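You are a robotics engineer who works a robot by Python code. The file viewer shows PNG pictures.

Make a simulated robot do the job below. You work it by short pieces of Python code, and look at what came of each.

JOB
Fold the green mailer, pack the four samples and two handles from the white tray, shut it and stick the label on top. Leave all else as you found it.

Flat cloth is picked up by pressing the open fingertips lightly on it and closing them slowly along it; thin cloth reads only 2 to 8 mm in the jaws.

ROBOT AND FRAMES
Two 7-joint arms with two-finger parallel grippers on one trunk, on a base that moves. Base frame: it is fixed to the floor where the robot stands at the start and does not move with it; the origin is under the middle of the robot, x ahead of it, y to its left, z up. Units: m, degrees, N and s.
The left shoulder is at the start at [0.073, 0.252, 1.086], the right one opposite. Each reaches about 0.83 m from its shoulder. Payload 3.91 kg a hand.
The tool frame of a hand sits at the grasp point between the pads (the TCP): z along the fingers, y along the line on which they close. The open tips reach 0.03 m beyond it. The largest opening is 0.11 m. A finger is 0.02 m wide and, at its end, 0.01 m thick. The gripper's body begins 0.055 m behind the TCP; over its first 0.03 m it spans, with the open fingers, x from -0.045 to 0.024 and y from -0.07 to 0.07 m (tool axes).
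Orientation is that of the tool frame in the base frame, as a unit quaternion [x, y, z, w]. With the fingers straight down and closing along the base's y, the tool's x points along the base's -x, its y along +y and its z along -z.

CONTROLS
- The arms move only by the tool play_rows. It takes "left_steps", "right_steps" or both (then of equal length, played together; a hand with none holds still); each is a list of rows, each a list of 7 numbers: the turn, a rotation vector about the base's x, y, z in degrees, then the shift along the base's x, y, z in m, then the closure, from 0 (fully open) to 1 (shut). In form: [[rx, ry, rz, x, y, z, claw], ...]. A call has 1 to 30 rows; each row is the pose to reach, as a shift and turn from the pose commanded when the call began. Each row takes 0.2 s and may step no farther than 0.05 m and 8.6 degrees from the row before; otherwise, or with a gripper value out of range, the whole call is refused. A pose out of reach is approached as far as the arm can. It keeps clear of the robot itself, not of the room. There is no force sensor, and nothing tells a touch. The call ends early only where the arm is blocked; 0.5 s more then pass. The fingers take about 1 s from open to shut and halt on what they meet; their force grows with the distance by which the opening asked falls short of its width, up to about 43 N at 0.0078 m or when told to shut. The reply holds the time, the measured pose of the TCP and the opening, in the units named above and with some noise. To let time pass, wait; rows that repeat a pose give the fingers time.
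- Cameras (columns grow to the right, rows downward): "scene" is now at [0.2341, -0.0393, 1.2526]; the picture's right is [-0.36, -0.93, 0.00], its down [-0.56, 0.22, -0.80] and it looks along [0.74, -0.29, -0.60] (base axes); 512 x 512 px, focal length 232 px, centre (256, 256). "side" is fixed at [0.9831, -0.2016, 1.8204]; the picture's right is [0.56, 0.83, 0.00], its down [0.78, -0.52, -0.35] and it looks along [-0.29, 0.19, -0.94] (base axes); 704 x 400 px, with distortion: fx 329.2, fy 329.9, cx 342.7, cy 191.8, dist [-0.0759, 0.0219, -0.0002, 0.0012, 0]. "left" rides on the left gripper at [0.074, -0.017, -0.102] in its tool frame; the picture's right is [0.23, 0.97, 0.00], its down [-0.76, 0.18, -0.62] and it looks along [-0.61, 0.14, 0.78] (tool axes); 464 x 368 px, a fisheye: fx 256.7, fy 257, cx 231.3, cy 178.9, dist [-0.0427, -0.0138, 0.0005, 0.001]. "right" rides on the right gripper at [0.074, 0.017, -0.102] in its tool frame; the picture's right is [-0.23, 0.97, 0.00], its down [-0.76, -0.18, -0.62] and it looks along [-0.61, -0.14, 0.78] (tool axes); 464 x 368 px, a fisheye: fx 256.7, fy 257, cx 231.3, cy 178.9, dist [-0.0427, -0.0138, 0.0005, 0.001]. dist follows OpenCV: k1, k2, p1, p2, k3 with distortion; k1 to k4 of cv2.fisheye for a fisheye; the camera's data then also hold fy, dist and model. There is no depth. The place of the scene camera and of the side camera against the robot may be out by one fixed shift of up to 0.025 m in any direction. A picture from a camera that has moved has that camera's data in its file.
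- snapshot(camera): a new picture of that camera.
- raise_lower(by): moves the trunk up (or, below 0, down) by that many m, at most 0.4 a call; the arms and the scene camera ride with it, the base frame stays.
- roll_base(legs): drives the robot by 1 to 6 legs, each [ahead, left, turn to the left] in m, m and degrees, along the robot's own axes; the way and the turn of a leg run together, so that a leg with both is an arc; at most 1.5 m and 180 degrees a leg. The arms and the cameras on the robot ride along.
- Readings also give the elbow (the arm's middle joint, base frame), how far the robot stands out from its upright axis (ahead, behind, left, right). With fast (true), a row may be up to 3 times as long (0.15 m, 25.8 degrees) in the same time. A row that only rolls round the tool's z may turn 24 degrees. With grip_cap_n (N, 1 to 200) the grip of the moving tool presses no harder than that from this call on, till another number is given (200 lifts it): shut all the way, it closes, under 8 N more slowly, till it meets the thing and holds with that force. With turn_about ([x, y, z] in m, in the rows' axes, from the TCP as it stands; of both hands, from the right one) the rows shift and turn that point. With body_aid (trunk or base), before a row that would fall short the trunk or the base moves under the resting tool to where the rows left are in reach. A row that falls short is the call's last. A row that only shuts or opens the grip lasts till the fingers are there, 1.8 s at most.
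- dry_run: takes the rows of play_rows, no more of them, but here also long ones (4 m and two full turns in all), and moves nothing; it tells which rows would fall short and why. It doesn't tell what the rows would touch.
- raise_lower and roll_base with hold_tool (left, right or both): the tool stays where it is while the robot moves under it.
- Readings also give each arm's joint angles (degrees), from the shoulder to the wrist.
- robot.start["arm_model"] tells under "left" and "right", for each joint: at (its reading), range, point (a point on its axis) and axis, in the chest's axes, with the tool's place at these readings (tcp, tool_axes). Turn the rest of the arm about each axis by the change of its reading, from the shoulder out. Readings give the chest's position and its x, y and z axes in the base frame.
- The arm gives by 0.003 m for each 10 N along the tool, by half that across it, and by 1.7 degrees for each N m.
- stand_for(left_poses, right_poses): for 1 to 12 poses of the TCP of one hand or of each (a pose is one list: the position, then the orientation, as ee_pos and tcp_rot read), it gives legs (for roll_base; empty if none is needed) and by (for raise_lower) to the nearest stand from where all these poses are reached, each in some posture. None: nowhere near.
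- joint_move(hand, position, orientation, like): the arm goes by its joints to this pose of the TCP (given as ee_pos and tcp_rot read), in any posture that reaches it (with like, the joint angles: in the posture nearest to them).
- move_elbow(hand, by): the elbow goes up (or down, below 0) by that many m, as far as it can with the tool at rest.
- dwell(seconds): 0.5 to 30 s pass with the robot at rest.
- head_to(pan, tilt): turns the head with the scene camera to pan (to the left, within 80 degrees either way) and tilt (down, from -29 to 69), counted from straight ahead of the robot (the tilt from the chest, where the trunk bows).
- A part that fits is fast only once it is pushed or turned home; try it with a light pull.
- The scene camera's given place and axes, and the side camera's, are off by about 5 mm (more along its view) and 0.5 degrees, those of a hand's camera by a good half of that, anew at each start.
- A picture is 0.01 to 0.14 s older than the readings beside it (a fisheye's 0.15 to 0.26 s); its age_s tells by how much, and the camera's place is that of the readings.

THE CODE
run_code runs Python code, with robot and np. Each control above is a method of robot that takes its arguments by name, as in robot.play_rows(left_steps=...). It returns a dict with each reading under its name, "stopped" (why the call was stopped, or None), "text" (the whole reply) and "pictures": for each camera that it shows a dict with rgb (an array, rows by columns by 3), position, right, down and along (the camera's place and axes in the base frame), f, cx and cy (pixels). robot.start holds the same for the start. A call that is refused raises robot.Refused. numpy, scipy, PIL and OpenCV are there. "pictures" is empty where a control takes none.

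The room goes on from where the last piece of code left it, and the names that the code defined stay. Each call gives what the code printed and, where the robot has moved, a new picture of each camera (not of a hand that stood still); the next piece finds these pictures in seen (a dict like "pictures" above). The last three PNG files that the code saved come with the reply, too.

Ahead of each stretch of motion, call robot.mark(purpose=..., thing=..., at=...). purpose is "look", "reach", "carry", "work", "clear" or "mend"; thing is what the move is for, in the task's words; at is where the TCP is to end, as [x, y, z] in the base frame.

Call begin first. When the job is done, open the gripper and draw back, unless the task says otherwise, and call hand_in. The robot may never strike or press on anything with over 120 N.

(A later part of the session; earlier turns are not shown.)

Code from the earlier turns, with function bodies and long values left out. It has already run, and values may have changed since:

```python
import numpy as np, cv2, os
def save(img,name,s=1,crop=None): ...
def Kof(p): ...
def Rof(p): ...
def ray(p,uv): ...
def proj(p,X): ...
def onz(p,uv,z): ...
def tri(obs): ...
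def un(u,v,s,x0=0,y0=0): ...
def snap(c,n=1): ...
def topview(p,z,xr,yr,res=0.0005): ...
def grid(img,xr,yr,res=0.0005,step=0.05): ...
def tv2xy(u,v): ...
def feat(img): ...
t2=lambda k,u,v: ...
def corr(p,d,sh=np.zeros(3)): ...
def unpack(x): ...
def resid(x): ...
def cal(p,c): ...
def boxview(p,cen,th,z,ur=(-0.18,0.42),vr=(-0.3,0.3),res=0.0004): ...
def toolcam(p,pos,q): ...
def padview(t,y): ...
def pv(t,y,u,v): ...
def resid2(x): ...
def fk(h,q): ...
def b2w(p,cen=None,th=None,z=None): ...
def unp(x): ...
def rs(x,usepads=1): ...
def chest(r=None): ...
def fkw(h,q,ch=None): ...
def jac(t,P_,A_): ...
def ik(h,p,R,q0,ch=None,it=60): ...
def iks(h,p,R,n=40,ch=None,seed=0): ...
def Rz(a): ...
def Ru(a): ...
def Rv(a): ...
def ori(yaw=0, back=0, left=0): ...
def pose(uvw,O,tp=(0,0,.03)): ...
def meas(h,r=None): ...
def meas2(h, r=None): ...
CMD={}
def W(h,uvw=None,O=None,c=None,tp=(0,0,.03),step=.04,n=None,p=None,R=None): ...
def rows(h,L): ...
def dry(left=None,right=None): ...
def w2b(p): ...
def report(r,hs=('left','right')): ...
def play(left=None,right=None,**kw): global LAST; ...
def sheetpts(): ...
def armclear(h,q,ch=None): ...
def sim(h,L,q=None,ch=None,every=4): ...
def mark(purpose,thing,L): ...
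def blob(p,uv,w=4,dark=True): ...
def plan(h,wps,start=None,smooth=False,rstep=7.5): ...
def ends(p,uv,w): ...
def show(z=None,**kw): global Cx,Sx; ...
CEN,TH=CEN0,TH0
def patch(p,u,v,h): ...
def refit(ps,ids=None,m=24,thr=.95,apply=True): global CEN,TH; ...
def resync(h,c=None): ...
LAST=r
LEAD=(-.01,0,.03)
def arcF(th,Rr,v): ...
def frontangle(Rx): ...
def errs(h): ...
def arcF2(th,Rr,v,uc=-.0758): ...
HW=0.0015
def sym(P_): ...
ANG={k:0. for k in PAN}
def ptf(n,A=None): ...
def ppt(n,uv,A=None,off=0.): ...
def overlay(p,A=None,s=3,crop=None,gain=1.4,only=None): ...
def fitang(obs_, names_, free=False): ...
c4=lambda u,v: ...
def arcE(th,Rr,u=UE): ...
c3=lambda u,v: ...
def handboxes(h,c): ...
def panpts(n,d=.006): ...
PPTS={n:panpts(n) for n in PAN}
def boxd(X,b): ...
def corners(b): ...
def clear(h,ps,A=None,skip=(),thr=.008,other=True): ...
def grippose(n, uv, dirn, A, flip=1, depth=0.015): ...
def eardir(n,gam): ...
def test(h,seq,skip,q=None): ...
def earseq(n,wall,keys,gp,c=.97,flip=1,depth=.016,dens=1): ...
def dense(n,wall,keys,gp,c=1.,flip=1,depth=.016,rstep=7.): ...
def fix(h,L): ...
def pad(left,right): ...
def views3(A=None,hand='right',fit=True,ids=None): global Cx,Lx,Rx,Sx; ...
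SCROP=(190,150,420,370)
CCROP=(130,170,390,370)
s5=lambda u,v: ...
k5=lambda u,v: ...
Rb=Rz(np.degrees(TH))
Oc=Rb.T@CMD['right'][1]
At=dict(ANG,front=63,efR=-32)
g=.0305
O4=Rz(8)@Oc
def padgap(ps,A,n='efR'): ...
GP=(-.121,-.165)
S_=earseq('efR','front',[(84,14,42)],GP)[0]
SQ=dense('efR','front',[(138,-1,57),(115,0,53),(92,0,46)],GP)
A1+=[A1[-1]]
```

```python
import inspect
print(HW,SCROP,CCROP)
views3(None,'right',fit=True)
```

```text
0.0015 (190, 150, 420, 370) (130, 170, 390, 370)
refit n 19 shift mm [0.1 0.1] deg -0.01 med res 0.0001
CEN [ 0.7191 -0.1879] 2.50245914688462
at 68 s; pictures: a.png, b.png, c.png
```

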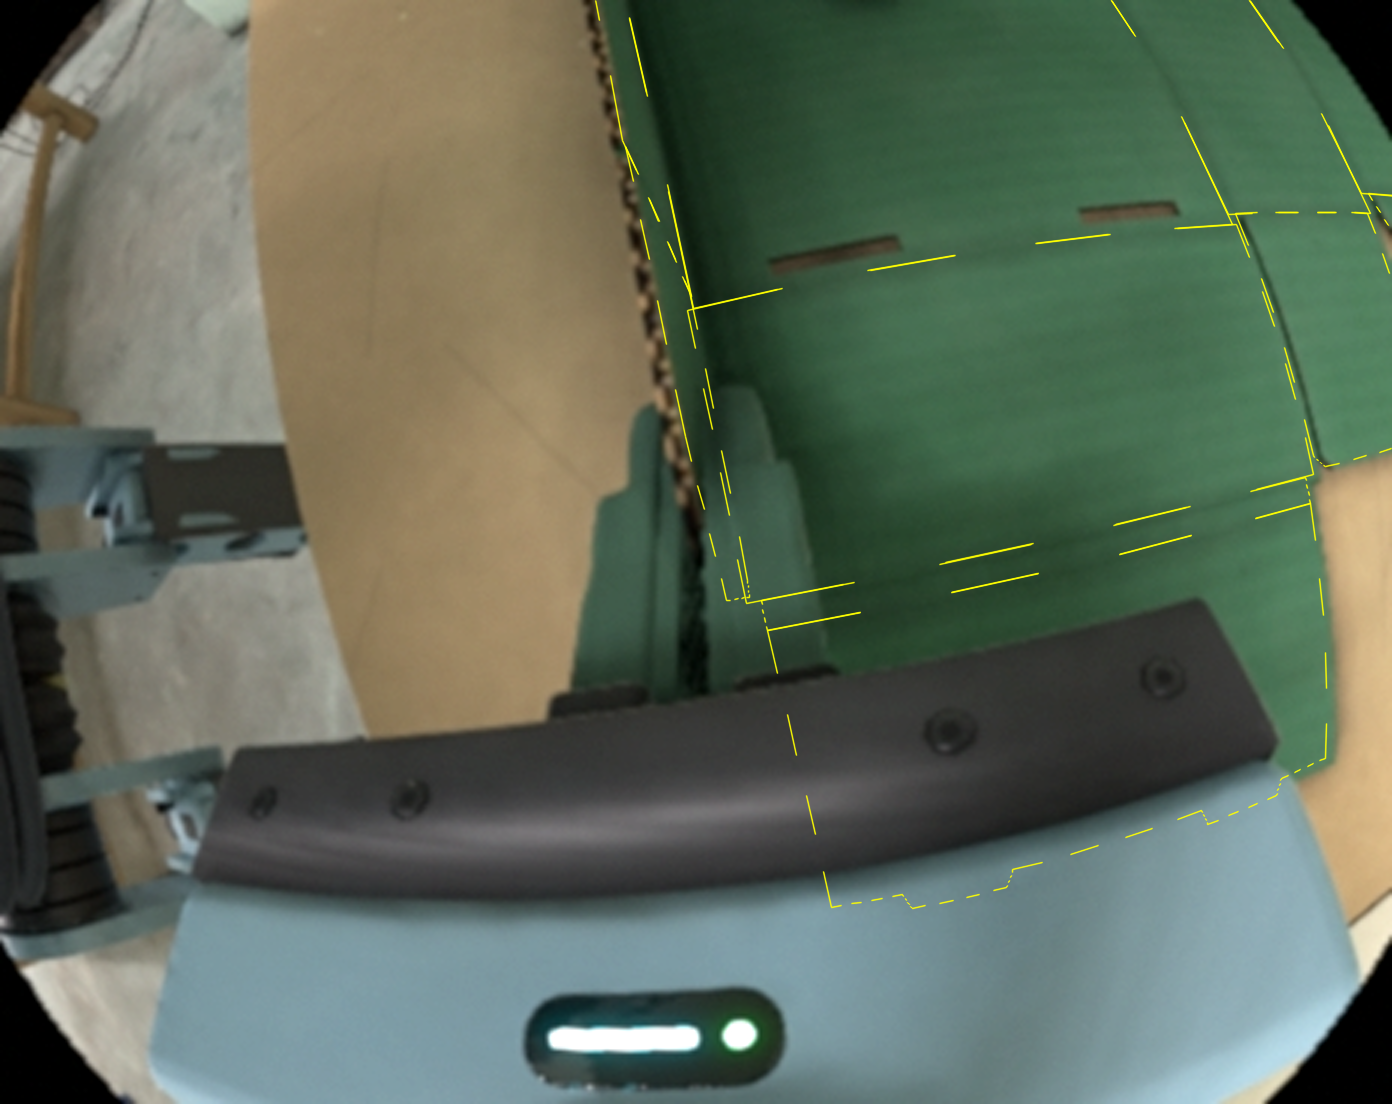

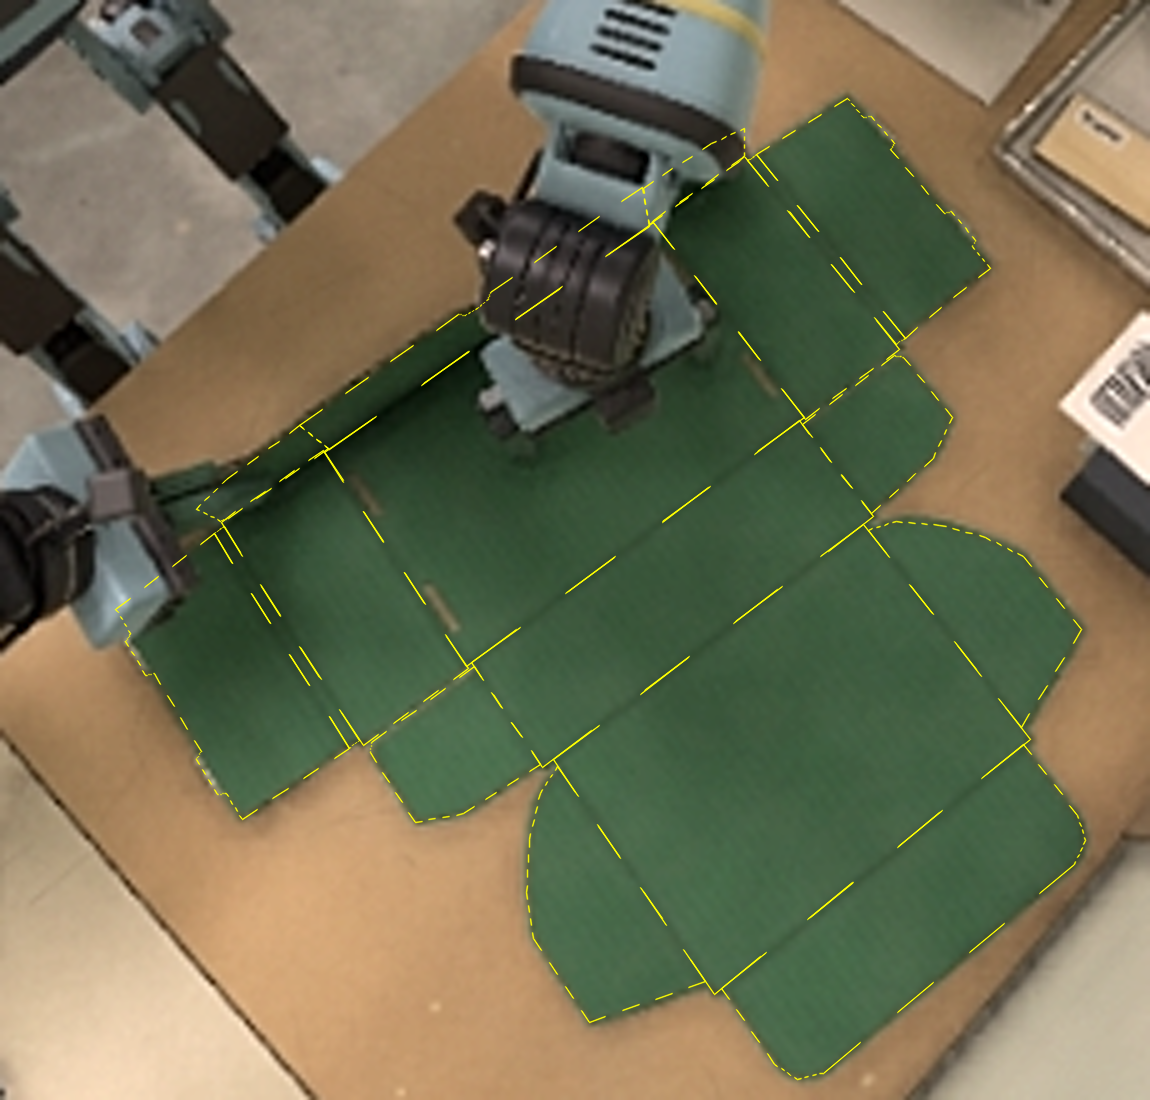

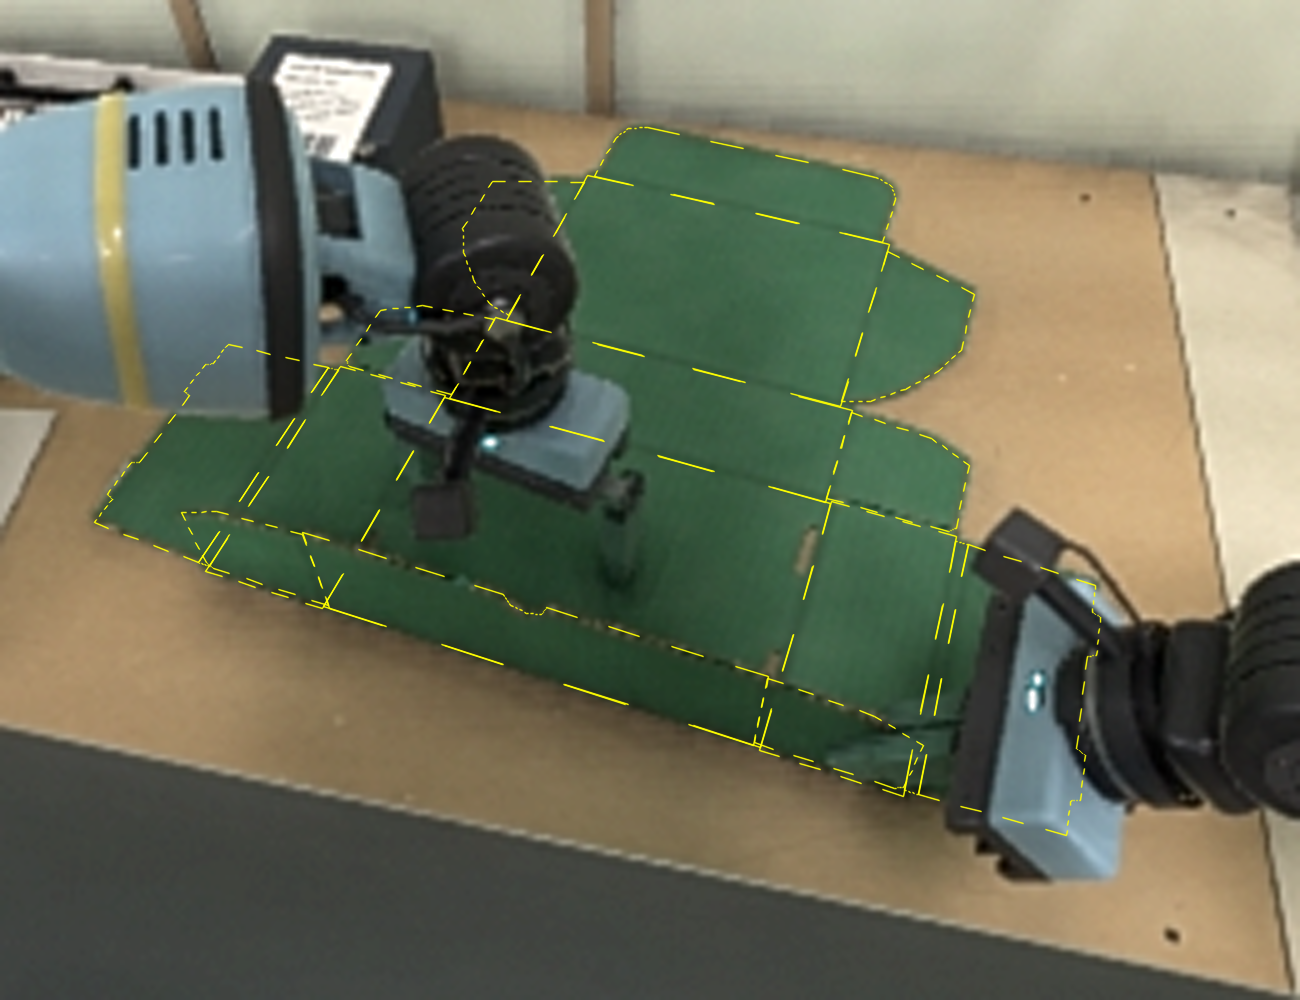

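```python
def ingrip(h,n,A,depth=.016):
    p,R,c=CMD[h];Rn,t=ptf(n,A);q=Rn.T@(w2b(p+R@[0,0,.03-depth])-t);Ob=Rn.T@Rz(-np.degrees(TH))@R
    return q,Ob
for tw in (88,90,92,94):
    A=dict(ANG);A['front']=tw;q,Ob=ingrip('right','efR',A);print(tw,q.round(4),'z',Ob[:,2].round(3),'y',Ob[:,1].round(3))
A=dict(ANG);A['front']=90;q,Ob=ingrip('right','efR',A);GP=(q[0],q[1])
seq=dense('efR','front',[(91,0,46),(105,-.5,49),(120,-1,53),(138,-1,58)],GP,c=1.)
test('right',seq,('efR','front'))
print(w2b(CMD['left'][0]+CMD['left'][1]@[0,0,.03]),CMD['left'][2])
errs('left');errs('right')
```

```text
88 [-0.1211 -0.1701 -0.0006] z [ 0.718  0.695 -0.041] y [ 0.07  -0.013  0.997]
90 [-0.121  -0.1701 -0.0021] z [ 0.719  0.695 -0.016] y [ 0.035 -0.013  0.999]
92 [-0.1208 -0.1701 -0.0036] z [0.719 0.695 0.009] y [ 0.    -0.013  1.   ]
94 [-0.1206 -0.1701 -0.0051] z [0.718 0.695 0.034] y [-0.035 -0.013  0.999]
(98, 0, 47) tcp [-0.071 -0.18   0.054] [  76   43 -100  112   83  -33  162] e0.000 elb [ 0.63 -0.78  1.13] {}
(104, 0, 49) tcp [-0.065 -0.179  0.053] [ 77  42 -99 108  95 -37 156] e0.000 elb [ 0.63 -0.78  1.14] {}
(111, -1, 51) tcp [-0.059 -0.179  0.052] [ 77  40 -98 102 105 -43 152] e0.000 elb [ 0.64 -0.76  1.13] {}
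(118, -1, 52) tcp [-0.054 -0.179  0.05 ] [ 76  37 -96  97 113 -49 149] e0.000 elb [ 0.64 -0.75  1.13] {}
(125, -1, 54) tcp [-0.048 -0.178  0.047] [ 76  34 -95  90 119 -56 146] e0.000 elb [ 0.65 -0.74  1.12] {}
(131, -1, 56) tcp [-0.043 -0.178  0.043] [ 75  31 -94  82 125 -63 144] e0.000 elb [ 0.65 -0.72  1.12] {}
(138, -1, 58) tcp [-0.038 -0.178  0.039] [ 74  27 -94  74 130 -71 142] e0.000 elb [ 0.65 -0.7   1.11] {}
[-0.0033  0.0379 -0.004 ] 0.0
left err mm [[1.9, -1.1, 7.5], [1.4, -0.5, 7.9], [0.4, 0.5, 7.1]] [ 1.3 -0.4  7.5] deg [[-0.4, -0.1, -0.2], [-0.4, -0.1, -0.2], [-0.4, -0.1, -0.1]]
right err mm [[1.6, -1.5, -2.5], [3.7, -1.3, -2.5], [-0.4, 0.1, -2.5]] [ 1.6 -0.9 -2.5] deg [[-1.3, -0.4, -0.3], [-1.4, -0.2, -0.2], [-1.3, -0.3, -0.2]]
at 68 s; pictures: none, as the robot has not moved
```

```python
L=[s_[2] for s_ in seq]
mark('work','front wall of the green mailer',L)
play(right=L,grip_cap_n=18)
ANG['front']=138;ANG['efR']=-1
errs('left');errs('right')
views3(None,'right',fit=True)
```

```text
t 69.4 stopped None {"right joints allow a turn about the tool's z of": [40.0, -320.0]}
left tip(box) [0.0006 0.0373 0.0032] err mm [ 3.7 -0.4  7.2] deg [-0.4 -0.3  0.9] grip 0.1096 q [  79   33  -92   94 -110   78 -129] elbow [0.52 0.07 1.13]
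right tip(box) [-0.0555 -0.1639  0.021 ] err mm [ 0.7 -2.6 -0.6] deg [ 0.6 -0.9 -0.4] grip 0.0028 q [ 72  28 -91  75 127 -71 143] elbow [ 0.65 -0.7   1.1 ]
left err mm [[3.7, -0.4, 7.2], [2.4, -0.8, 7.7], [3.2, -0.5, 6.8]] [ 3.1 -0.6  7.3] deg [[-0.4, -0.3, 0.9], [-0.3, -0.5, 0.9], [-0.3, -0.4, 1.0]]
right err mm [[0.7, -2.6, -0.6], [0.1, -2.9, -1.8], [0.5, -1.6, -1.4]] [ 0.4 -2.4 -1.3] deg [[0.6, -0.9, -0.4], [0.5, -0.8, -0.2], [0.6, -0.9, -0.3]]
refit n 19 shift mm [3.  0.6] deg 1.19 med res 0.0004
CEN [ 0.7221 -0.1872] 3.6913605203137214
at 69 s; pictures: scene, right, side, a.png, b.png, c.png
```

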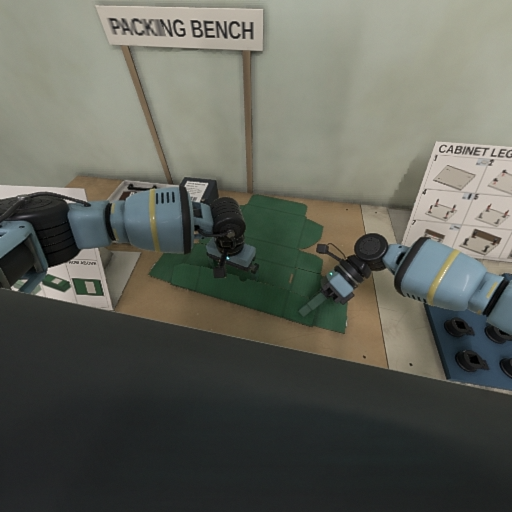

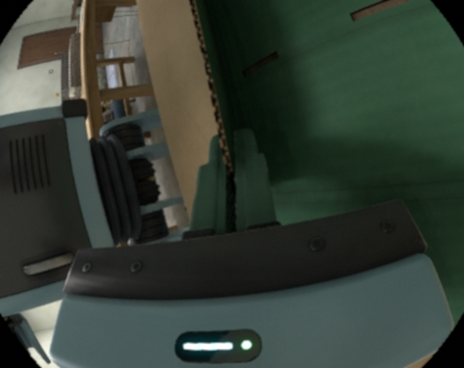

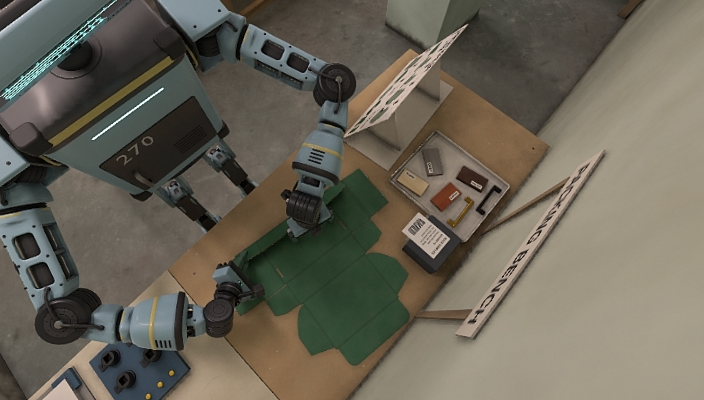

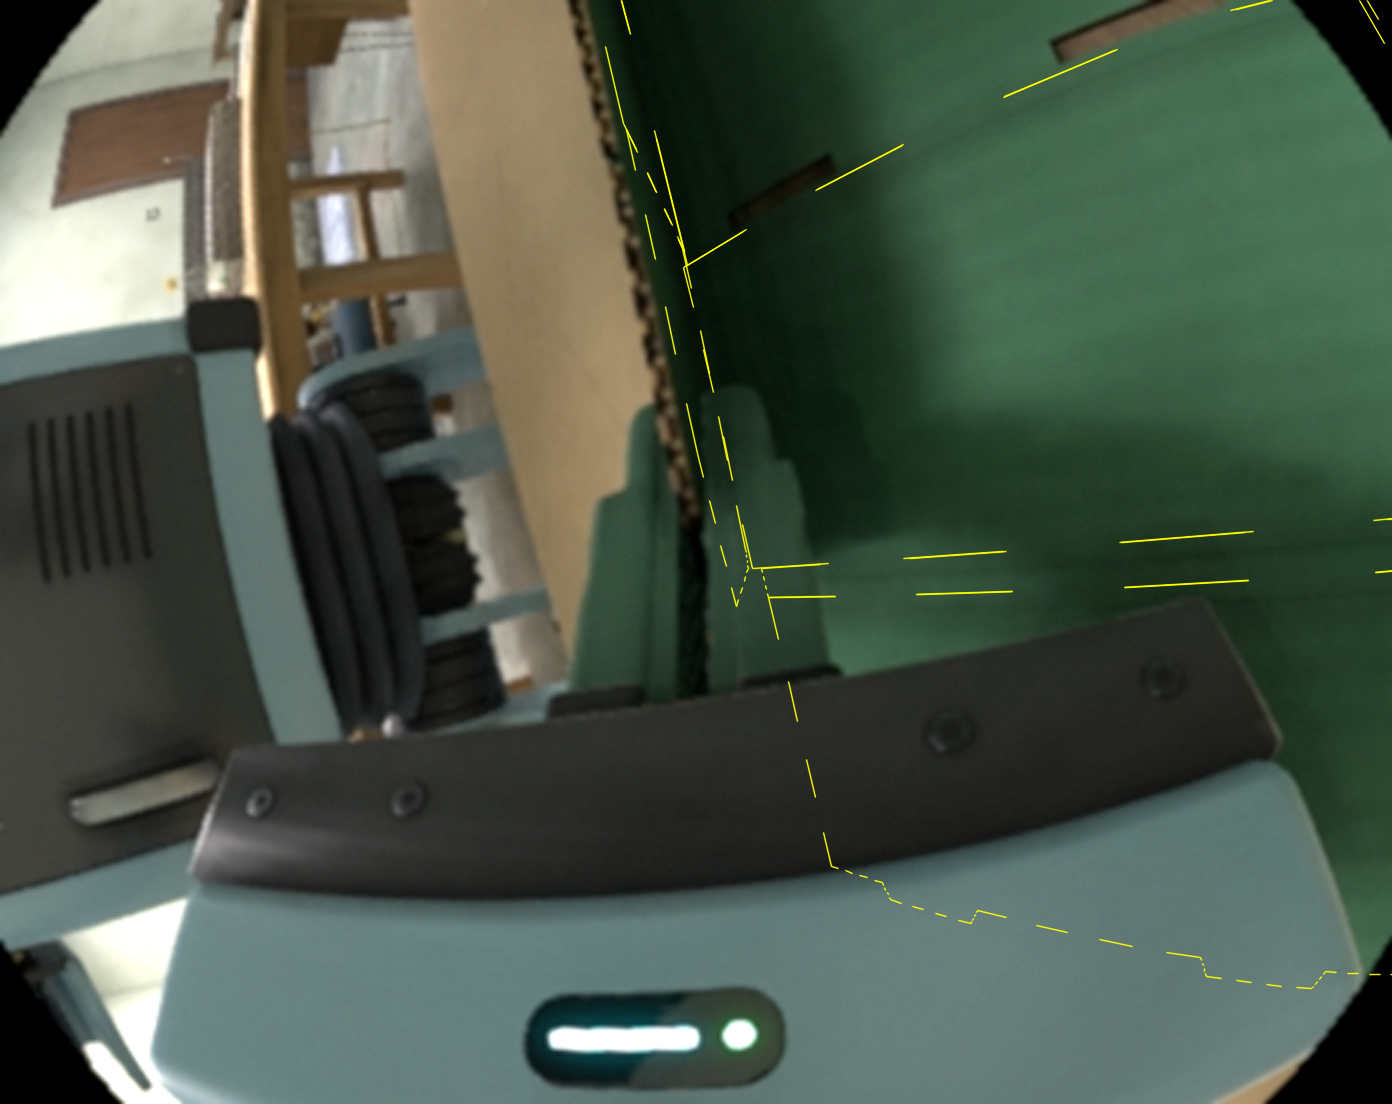

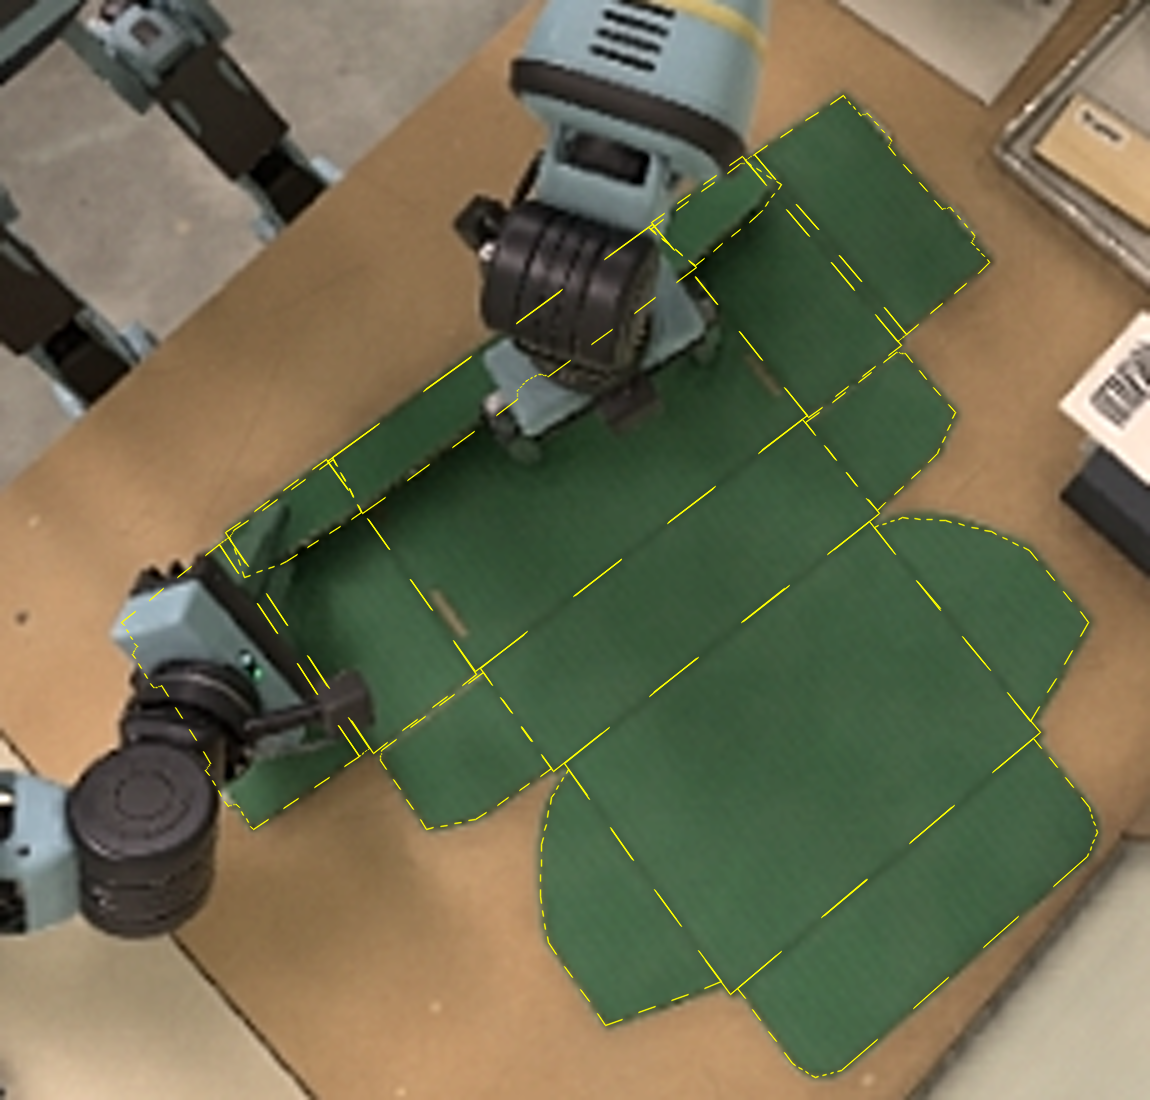

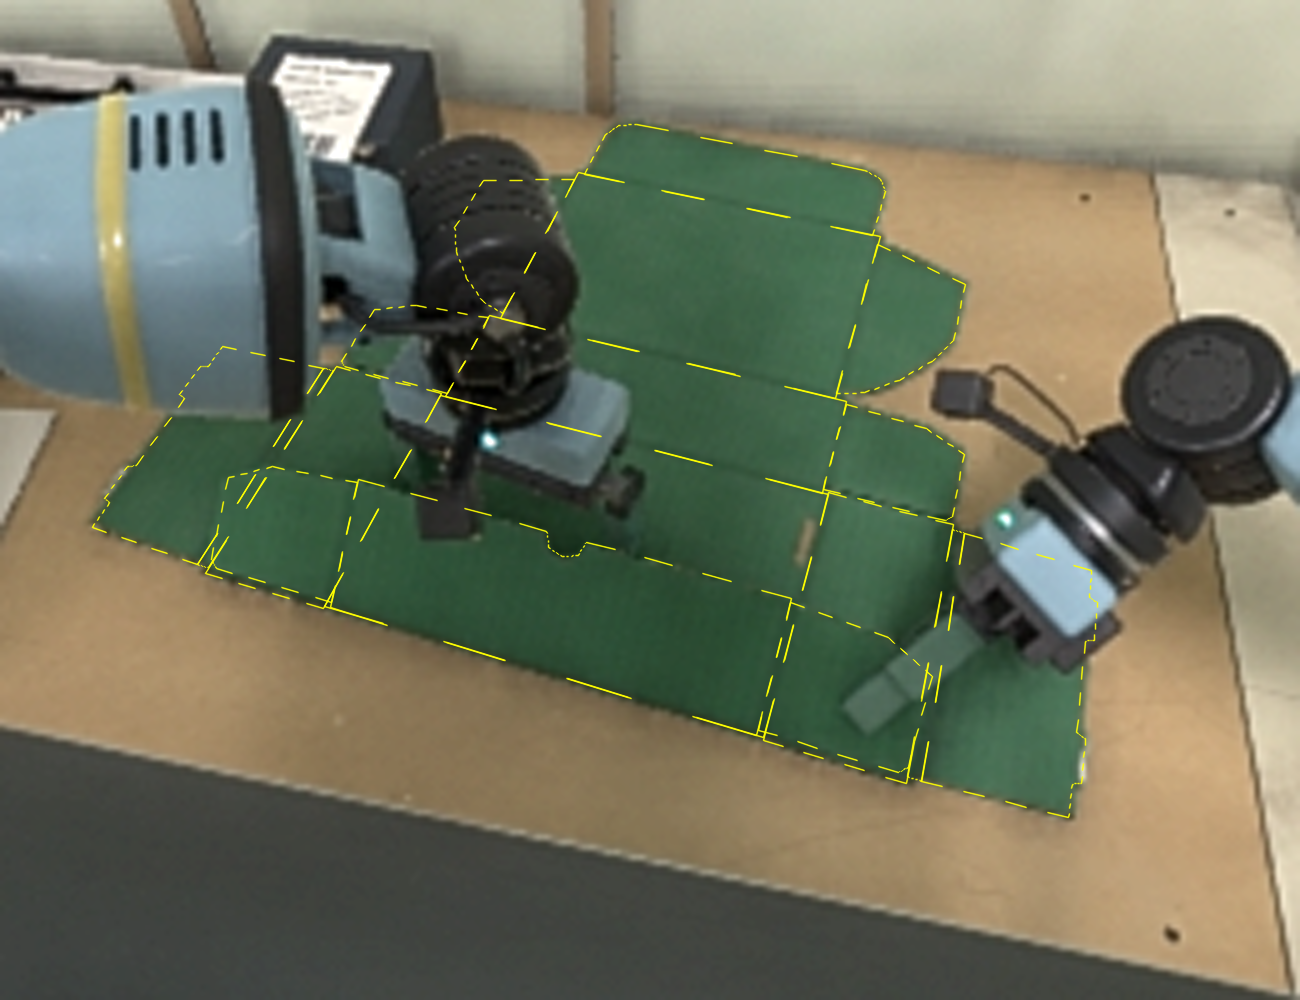

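```python
print(w2b(CMD['left'][0]+CMD['left'][1]@[0,0,.03]))
ANG['front']=136
O0=ori(0)
L=plan('left',[W('left',(-.001,.037,.035),ori(-3),step=.02),W('left',(-.006,.037,.066),O0,step=.02),W('left',(-.038,.037,.066),O0,tp=LEAD,step=.02),W('left',(-.038,.037,.054),O0,tp=LEAD,step=.02)],smooth=0)
for ps in L: print(w2b(ps[0]+ps[1]@[0,0,.03]).round(3),clear('left',ps,ANG))
sim('left',L,every=0)
mark('reach','front wall of the green mailer',L)
play(left=L)
errs('left');errs('right')
views3(None,'left',fit=True)
```

```text
[-0.0056  0.0374 -0.004 ]
[-0.003  0.037  0.016] {'tip-1/front': 8, 'fing-1/front': 5}
[-0.001  0.037  0.035] {}
[-0.004  0.037  0.05 ] {}
[-0.006  0.037  0.066] {}
[-0.02   0.037  0.066] {}
[-0.034  0.037  0.066] {}
[-0.048  0.037  0.066] {}
[-0.048  0.037  0.054] {}
left max err 0.0002 min sheet clearance 0.081
t 71.5 stopped None {"left joints allow a turn about the tool's z of": [60.0, -300.0]}
left tip(box) [-0.0479  0.0341  0.0558] err mm [-0.  -2.8  1.8] deg [-0.1 -0.2 -0. ] grip 0.1099 q [  81   38  -89  109 -108   84 -115] elbow [0.5  0.1  1.16]
right tip(box) [-0.0608 -0.1602  0.0213] err mm [ 2.1  0.7 -0.3] deg [ 0.2 -0.7  0.2] grip 0.0025 q [ 73  27 -91  75 127 -72 143] elbow [ 0.65 -0.7   1.1 ]
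left err mm [[-0.0, -2.8, 1.8], [-1.2, -2.4, 0.9], [-0.9, -0.2, 1.2]] [-0.7 -1.8  1.3] deg [[-0.1, -0.2, -0.0], [-0.2, -0.4, -0.0], [-0.1, -0.3, -0.0]]
right err mm [[2.1, 0.7, -0.3], [1.4, -0.1, 0.2], [0.7, 1.8, -0.1]] [ 1.4  0.8 -0. ] deg [[0.2, -0.7, 0.2], [0.2, -0.6, 0.2], [0.2, -0.7, 0.2]]
refit n 18 shift mm [-1.6  2.7] deg 0.76 med res 0.0003
CEN [ 0.7204 -0.1846] 4.4535074688739025
at 71 s; pictures: scene, left, side, a.png, b.png, c.png
```

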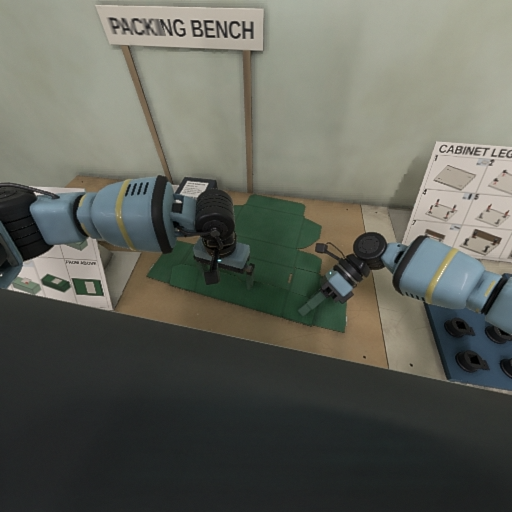

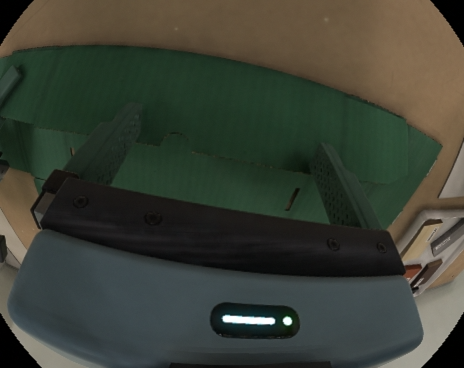

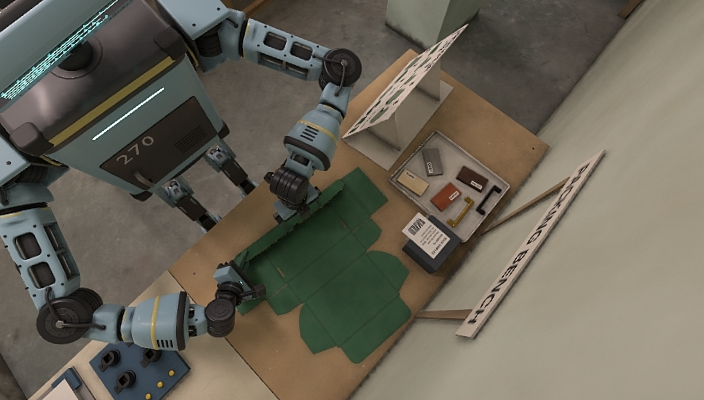

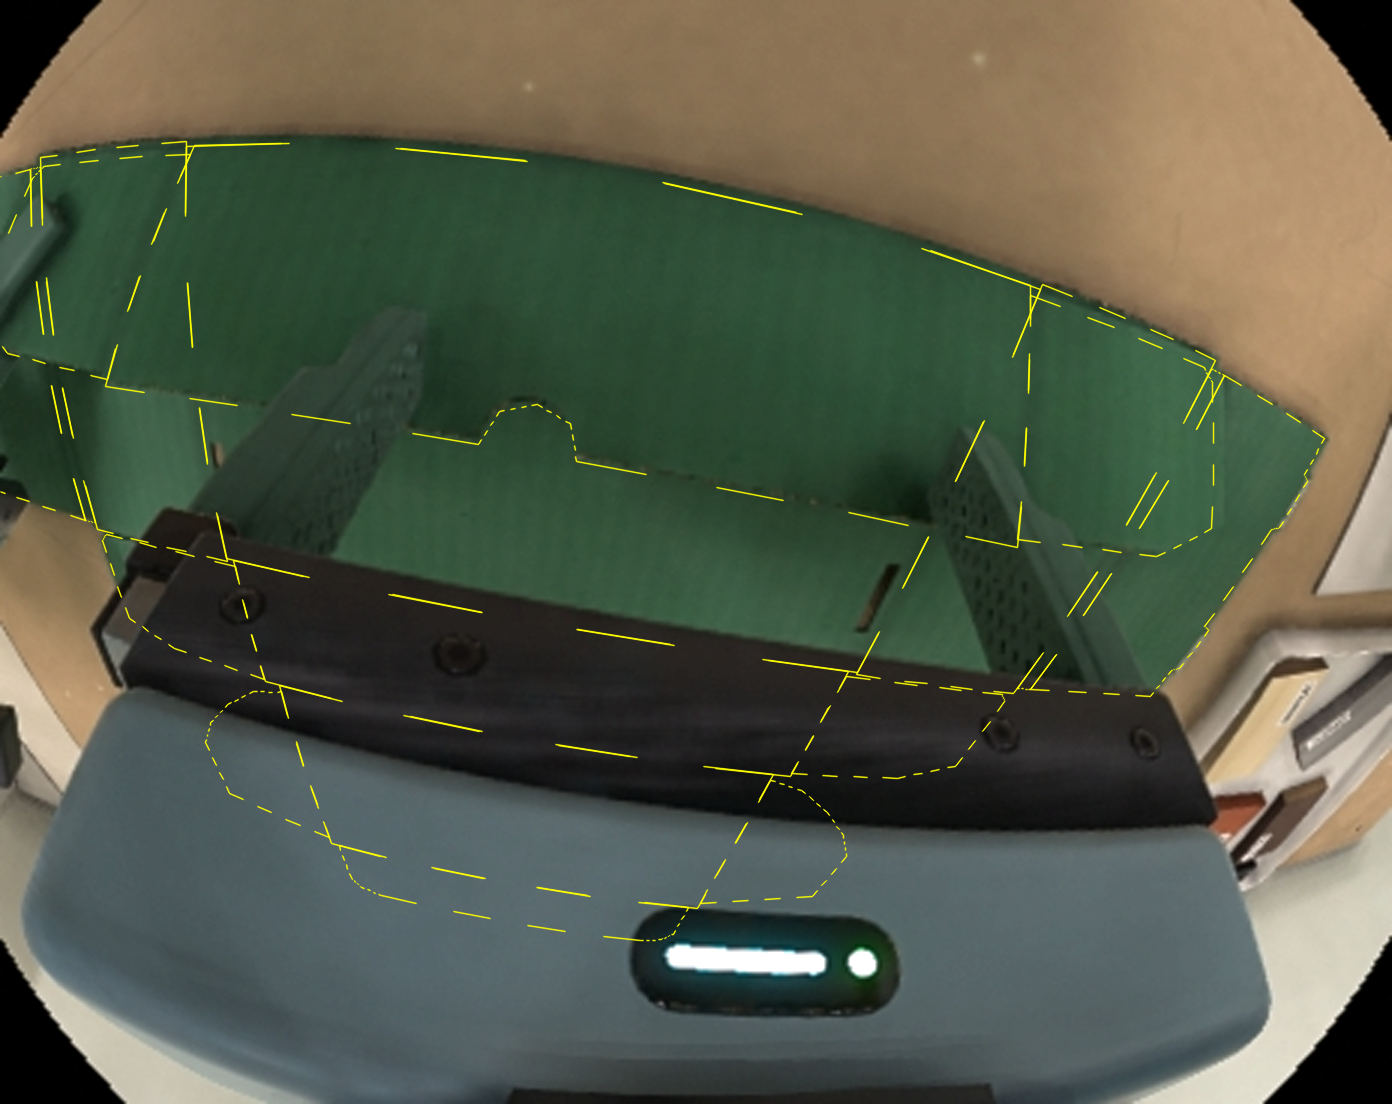

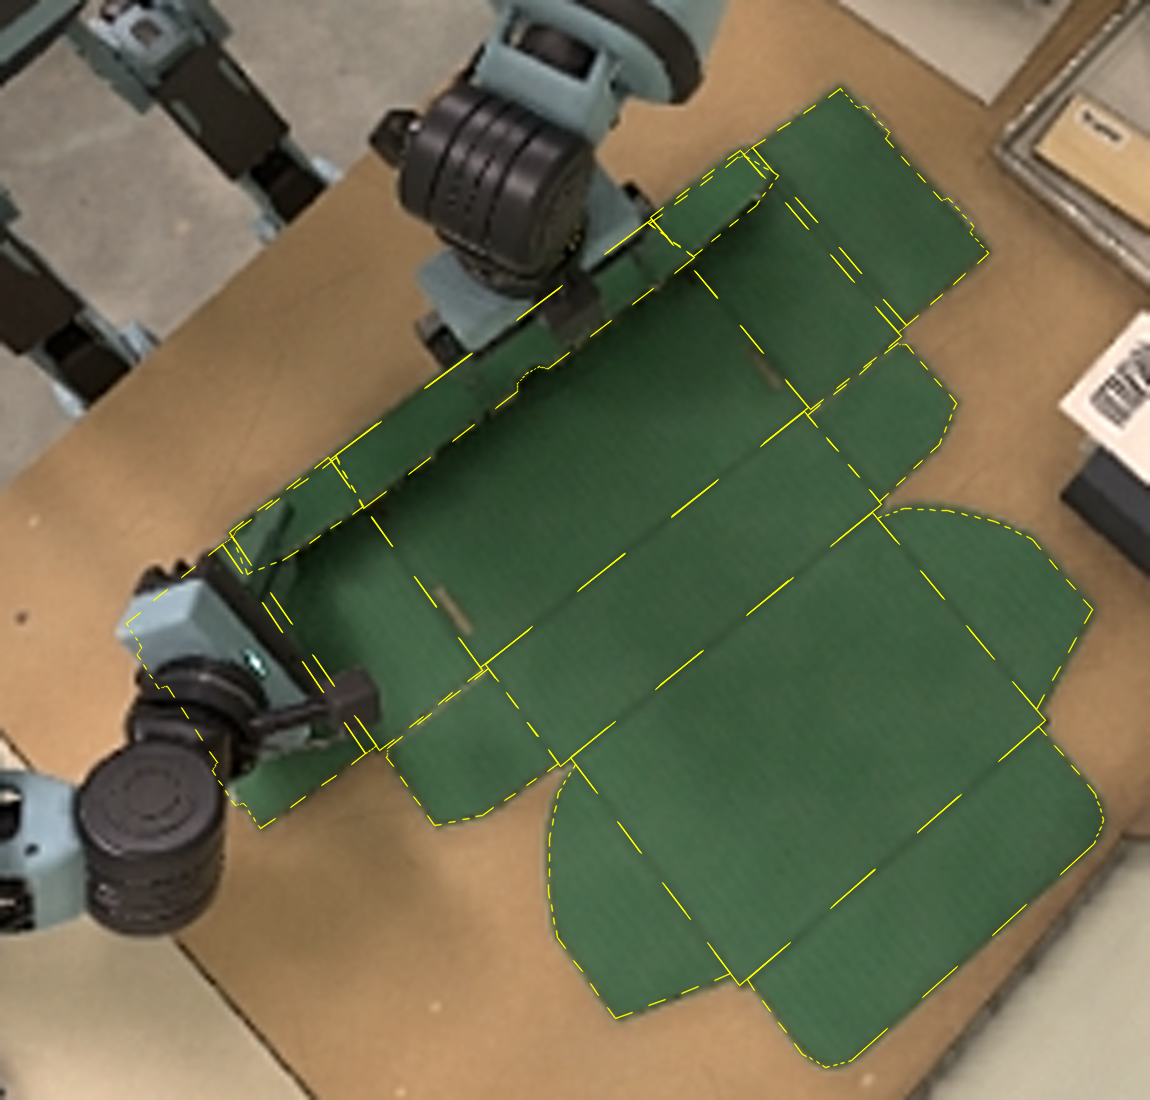

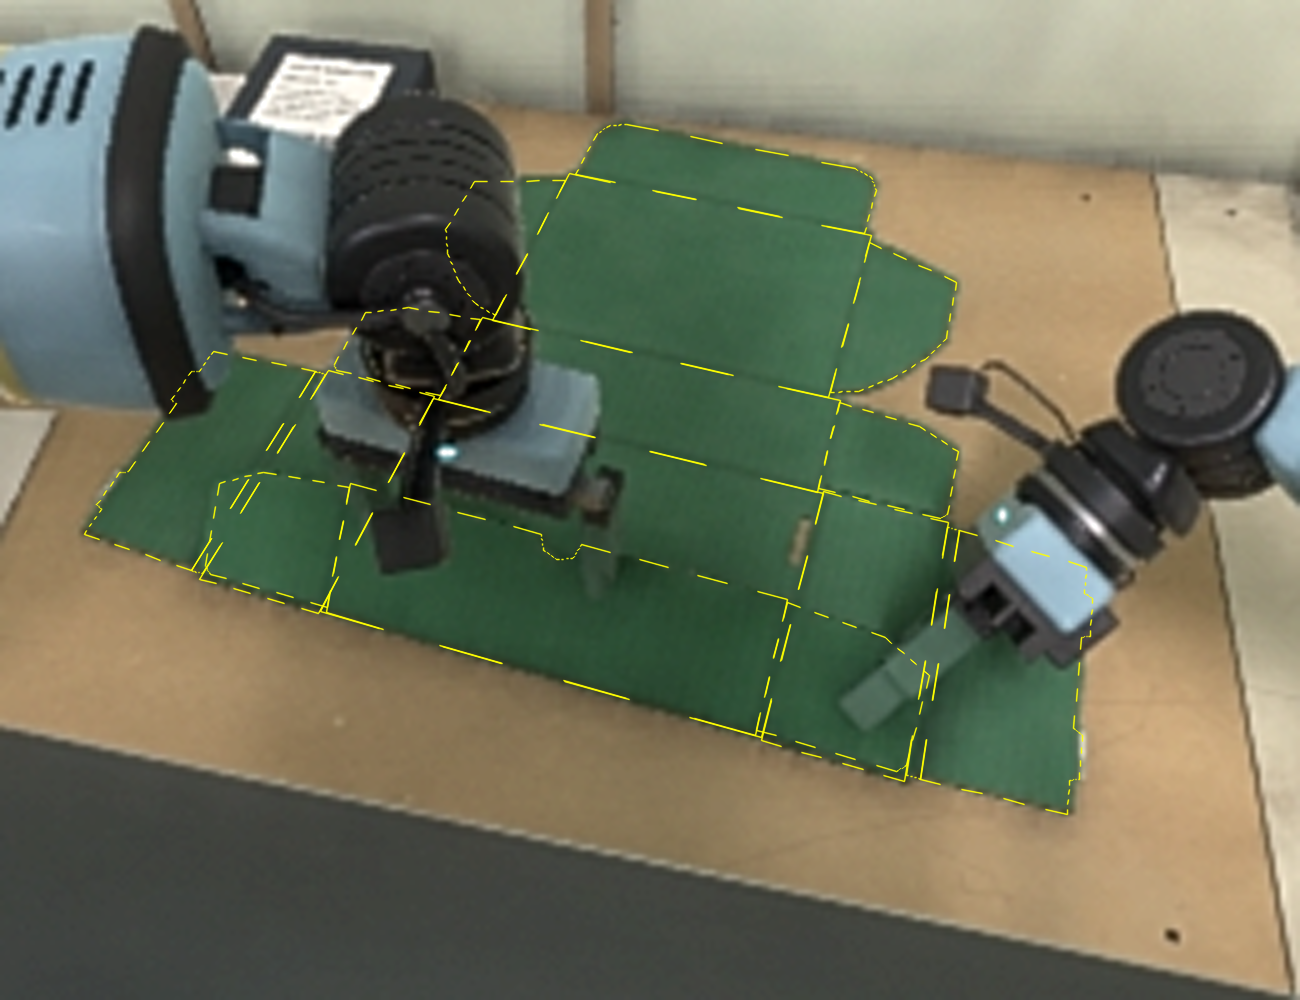

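```python
AM=robot.start['arm_model']['right']
print({k:(v if k!='joints' else [j['range'] for j in v]) for k,v in AM.items()} if isinstance(AM,dict) else AM)
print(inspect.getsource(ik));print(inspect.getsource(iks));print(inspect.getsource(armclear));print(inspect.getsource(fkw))
```

```text
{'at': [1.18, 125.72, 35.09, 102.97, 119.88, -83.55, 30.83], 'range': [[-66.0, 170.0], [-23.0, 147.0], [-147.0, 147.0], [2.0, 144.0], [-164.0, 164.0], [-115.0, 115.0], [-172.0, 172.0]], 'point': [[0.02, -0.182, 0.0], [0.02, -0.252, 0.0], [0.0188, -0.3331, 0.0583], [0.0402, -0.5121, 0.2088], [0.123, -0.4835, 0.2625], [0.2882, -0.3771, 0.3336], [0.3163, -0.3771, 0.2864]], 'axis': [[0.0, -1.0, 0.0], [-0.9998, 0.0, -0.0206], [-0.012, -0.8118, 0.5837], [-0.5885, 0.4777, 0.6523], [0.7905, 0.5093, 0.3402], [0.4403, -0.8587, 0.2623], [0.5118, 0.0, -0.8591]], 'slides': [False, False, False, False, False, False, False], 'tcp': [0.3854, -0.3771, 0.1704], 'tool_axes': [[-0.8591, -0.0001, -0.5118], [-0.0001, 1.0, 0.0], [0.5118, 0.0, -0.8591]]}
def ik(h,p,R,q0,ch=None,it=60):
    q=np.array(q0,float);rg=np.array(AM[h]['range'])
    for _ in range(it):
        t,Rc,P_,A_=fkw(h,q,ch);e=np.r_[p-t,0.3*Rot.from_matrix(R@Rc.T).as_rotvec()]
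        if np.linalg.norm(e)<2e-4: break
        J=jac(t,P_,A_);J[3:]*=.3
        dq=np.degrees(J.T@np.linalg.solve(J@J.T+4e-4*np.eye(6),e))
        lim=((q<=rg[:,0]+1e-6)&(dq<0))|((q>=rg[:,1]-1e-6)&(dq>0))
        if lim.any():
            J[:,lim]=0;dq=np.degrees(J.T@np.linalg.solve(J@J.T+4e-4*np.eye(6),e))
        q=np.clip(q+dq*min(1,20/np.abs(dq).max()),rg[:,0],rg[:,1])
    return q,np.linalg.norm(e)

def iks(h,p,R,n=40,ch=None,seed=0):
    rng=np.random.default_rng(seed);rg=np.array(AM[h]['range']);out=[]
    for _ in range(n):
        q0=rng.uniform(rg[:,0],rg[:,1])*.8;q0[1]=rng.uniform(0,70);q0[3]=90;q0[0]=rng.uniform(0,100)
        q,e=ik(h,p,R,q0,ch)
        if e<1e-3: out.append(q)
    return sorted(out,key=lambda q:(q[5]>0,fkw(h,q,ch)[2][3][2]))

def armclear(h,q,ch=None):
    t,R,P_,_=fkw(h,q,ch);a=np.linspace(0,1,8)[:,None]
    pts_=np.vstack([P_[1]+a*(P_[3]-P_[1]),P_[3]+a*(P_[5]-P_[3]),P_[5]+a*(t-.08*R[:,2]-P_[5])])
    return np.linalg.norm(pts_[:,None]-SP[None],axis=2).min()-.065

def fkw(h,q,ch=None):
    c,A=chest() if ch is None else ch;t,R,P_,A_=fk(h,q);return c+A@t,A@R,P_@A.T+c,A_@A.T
at 71 s; pictures: none, as the robot has not moved
```

```python
q0=np.array(LAST['right_joint angles'])
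for yw in (0,90,180):
    p,R=pose((.108,-.14,.04),ori(yw))
    for q in iks('right',p,R,n=30)[::5]: print(yw,q.round(0),fkw('right',q)[2][3].round(2))
```

```text
Traceback (most recent call last):
  File "code68", line 4, in <module>
    for q in iks('right',p,R,n=30)[::5]: print(yw,q.round(0),fkw('right',q)[2][3].round(2))
             ~~~^^^^^^^^^^^^^^^^^^
  File "code16", line 24, in iks
    rng=np.random.default_rng(seed);rg=np.array(AM[h]['range']);out=[]
                                                ~~^^^
KeyError: 'right'
at 71 s; pictures: none, as the robot has not moved
```

```python
AM=robot.start['arm_model']
print(fkw('right',q0)[0],CMD['right'][0])
for yw in (0,90,180):
    p,R=pose((.108,-.14,.04),ori(yw))
    for q in iks('right',p,R,n=30)[::5]: print(yw,q.round(0),fkw('right',q)[2][3].round(2))
for sg in(1,-1):
    wps=[W('right',p=CMD['right'][0]-.06*CMD['right'][1][:,2],R=CMD['right'][1]),W('right',(.05,-.17,.1),ori(sg*90)),W('right',(.108,-.14,.04),ori(180))]
    L=plan('right',wps);print(sg,len(L));qq=sim('right',L)
```

```text
[ 0.6896 -0.3651  0.8789] [ 0.689  -0.3669  0.879 ]
0 [  55.  -23.   -4.   58.  -14. -105.   21.] [ 0.57 -0.45  1.05]
0 [ 69.   1. -56.  58.  46. -97.  50.] [ 0.64 -0.55  1.09]
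0 [  92.    5. -104.   58.   91.  -73.   60.] [ 0.68 -0.57  1.19]
0 [  87.    6.  -95.   58.  -98.   78. -121.] [ 0.68 -0.57  1.17]
0 [ 107.   -4. -139.   58.  -53.   55. -127.] [ 0.68 -0.52  1.26]
90 [  58.  -11.  -27.   58.   13. -105.  -55.] [ 0.6  -0.5   1.05]
90 [ 79.   5. -78.  58.  66. -87. -33.] [ 0.67 -0.57  1.13]
90 [ 110.   -7. -146.   58.  137.  -51.  -41.] [ 0.67 -0.51  1.28]
90 [ 109.   -7. -145.   58.  -45.   52.  140.] [ 0.67 -0.51  1.27]
180 [  59.  -10.  -29.   58.   16. -105. -144.] [ 0.6  -0.51  1.05]
180 [  97.    4. -114.   58.   99.  -68. -121.] [ 0.68 -0.56  1.21]
180 [  82.    6.  -84.   58. -108.   84.   58.] [ 0.67 -0.57  1.14]
180 [ 110.   -8. -147.   58.  -42.   51.   48.] [ 0.67 -0.51  1.28]
1 36
  right 3 [ 77.  33. -90.  77. 130. -70. 157.] err 0.0000 elbow [ 0.65 -0.73  1.13] sheet 0.53
  right 7 [ 101.   32. -126.   88.  156.  -41.  172.] err 0.0001 elbow [ 0.68 -0.72  1.23] sheet 0.53
  right 11 [ 102.   37. -132.   96.  164.  -21.  172.] err 0.0990 elbow [ 0.66 -0.75  1.23] sheet 0.55
  right 15 [  85.   48. -120.  110.  164.   11.  172.] err 0.2081 elbow [ 0.62 -0.81  1.17] sheet 0.55
  right 19 [ 110.   62. -147.  135.  164.   30.  172.] err 0.3482 elbow [ 0.58 -0.87  1.25] sheet 0.62
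  right 23 [ 45. -23.  -7.  82. 163. 115. 107.] err 0.0373 elbow [ 0.53 -0.46  1.01] sheet 0.45
  right 27 [ 48. -23.  -6.  76. 164. 115.  78.] err 0.0120 elbow [ 0.54 -0.45  1.02] sheet 0.44
  right 31 [ 50. -23.  -5.  69. 164. 112.  48.] err 0.0061 elbow [ 0.55 -0.45  1.03] sheet 0.44
  right 35 [ 54. -23.  -3.  59. 164. 105.  19.] err 0.0091 elbow [ 0.56 -0.45  1.05] sheet 0.44
right max err 0.4573 min sheet clearance 0.438
-1 22
  right 3 [ 83.  28. -93.  76. 120. -76. 147.] err 0.0000 elbow [ 0.67 -0.7   1.15] sheet 0.51
  right 7 [  96.   22. -101.   83.  101.  -74.  158.] err 0.0000 elbow [ 0.69 -0.66  1.21] sheet 0.47
  right 11 [ 115.    7. -131.   82.  114.  -56.  172.] err 0.0002 elbow [ 0.68 -0.58  1.31] sheet 0.45
  right 15 [ 114.   -4. -147.   63.  146.  -53.  172.] err 0.0458 elbow [ 0.67 -0.53  1.3 ] sheet 0.46
  right 19 [  87.  -21. -147.    2.  143.  -81.  172.] err 0.1235 elbow [ 0.62 -0.44  1.15] sheet 0.43
  right 21 [  85.  -11. -147.    2.  158.  -76.  172.] err 0.1587 elbow [ 0.64 -0.49  1.13] sheet 0.52
right max err 0.1587 min sheet clearance 0.429
at 71 s; pictures: none, as the robot has not moved
```

```python
ANGs=dict(ANG);ANG['front']=88;ANG['efR']=15
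def test2(h,seq,skip,q,other=None):
    prev=seq[0][2]
    for lab,A,ps in seq:
        for p,R,c in plan(h,[W(h,p=ps[0],R=ps[1])],start=prev): q,e=ik(h,p,R,q)
        prev=ps;print(lab,'tcp',w2b(ps[0]).round(3),q.round(0).astype(int),'e%.3f'%e,'elb',fkw(h,q)[2][3].round(2),clear(h,ps,A,skip,other=other))
    return q
for gam in (5,20):
    keys=[(0,70,gam),(25,68,gam),(50,60,gam),(70,42,gam),(88,18,gam),(100,-3,gam),(120,-25,gam),(140,-40,gam),(162,-50,gam)]
    sq=earseq('ebR','back',keys,(.121,-.168),c=1.,flip=-1)
    q,e=ik('right',sq[0][2][0],sq[0][2][1],[79,5,-78,58,66,-87,-125])
    test2('right',sq,('ebR','back'),q)
ANG.update(ANGs)
```

```text
(0, 70, 5) tcp [ 0.122 -0.141  0.061] [  74   10  -68   55   77  -77 -137] e0.000 elb [ 0.66 -0.6   1.11] {}
(25, 68, 5) tcp [ 0.093 -0.143  0.073] [  69   23  -74   89   52  -64 -118] e0.000 elb [ 0.65 -0.68  1.09] {}
(50, 60, 5) tcp [ 0.065 -0.15   0.07 ] [  58   31  -75  105   17  -49 -108] e0.000 elb [ 0.6  -0.73  1.05] {}
(70, 42, 5) tcp [ 0.054 -0.166  0.057] [  46   37  -70  101   -6  -16 -109] e0.000 elb [ 0.56 -0.77  1.02] {}
(88, 18, 5) tcp [ 0.06  -0.179  0.046] [  46   35  -67   81  -15   26 -119] e0.000 elb [ 0.56 -0.76  1.02] {'cube/bench': 1, 'cube/inR': -2}
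(100, -3, 5) tcp [ 0.074 -0.182  0.046] [  57   28  -72   59  -22   56 -125] e0.000 elb [ 0.6  -0.71  1.04] {'cube/bench': -2, 'drum/bench': 2, 'cube/inR': -4}
(120, -25, 5) tcp [ 0.079 -0.176  0.053] [  67   20  -78   44  -34   74 -137] e0.000 elb [ 0.64 -0.66  1.08] {}
(140, -40, 5) tcp [ 0.07  -0.167  0.061] [  74   23  -85   57  -47   66 -141] e0.000 elb [ 0.66 -0.67  1.11] {}
(162, -50, 5) tcp [ 0.051 -0.159  0.061] [  81   29  -95   79  -66   48 -133] e0.000 elb [ 0.66 -0.71  1.14] {}
(0, 70, 20) tcp [ 0.126 -0.14   0.06 ] [  82   -9  -66   11   86  -88 -163] e0.003 elb [ 0.65 -0.49  1.15] {}
(25, 68, 20) tcp [ 0.097 -0.142  0.074] [  72   18  -72   76   70  -72 -132] e0.000 elb [ 0.66 -0.65  1.1 ] {}
(50, 60, 20) tcp [ 0.067 -0.15   0.073] [  64   30  -75   99   43  -55 -122] e0.000 elb [ 0.63 -0.72  1.07] {}
(70, 42, 20) tcp [ 0.055 -0.165  0.061] [  57   38  -77  102   31  -27 -135] e0.000 elb [ 0.6  -0.77  1.06] {}
(88, 18, 20) tcp [ 0.06  -0.178  0.05 ] [  78   38 -110   89   39   14 -151] e0.000 elb [ 0.64 -0.76  1.13] {}
(100, -3, 20) tcp [ 0.073 -0.181  0.049] [  88   29 -126   72   26   39 -146] e0.000 elb [ 0.67 -0.71  1.16] {}
(120, -25, 20) tcp [ 0.077 -0.175  0.056] [  94   22 -132   66   12   46 -153] e0.000 elb [ 0.68 -0.67  1.19] {}
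(140, -40, 20) tcp [ 0.067 -0.167  0.063] [ 103   20 -137   76    2   33 -161] e0.000 elb [ 0.69 -0.66  1.24] {}
(162, -50, 20) tcp [ 0.047 -0.159  0.062] [ 111   16 -144   93   -6    6 -165] e0.000 elb [ 0.69 -0.64  1.28] {}
at 71 s; pictures: none, as the robot has not moved
```

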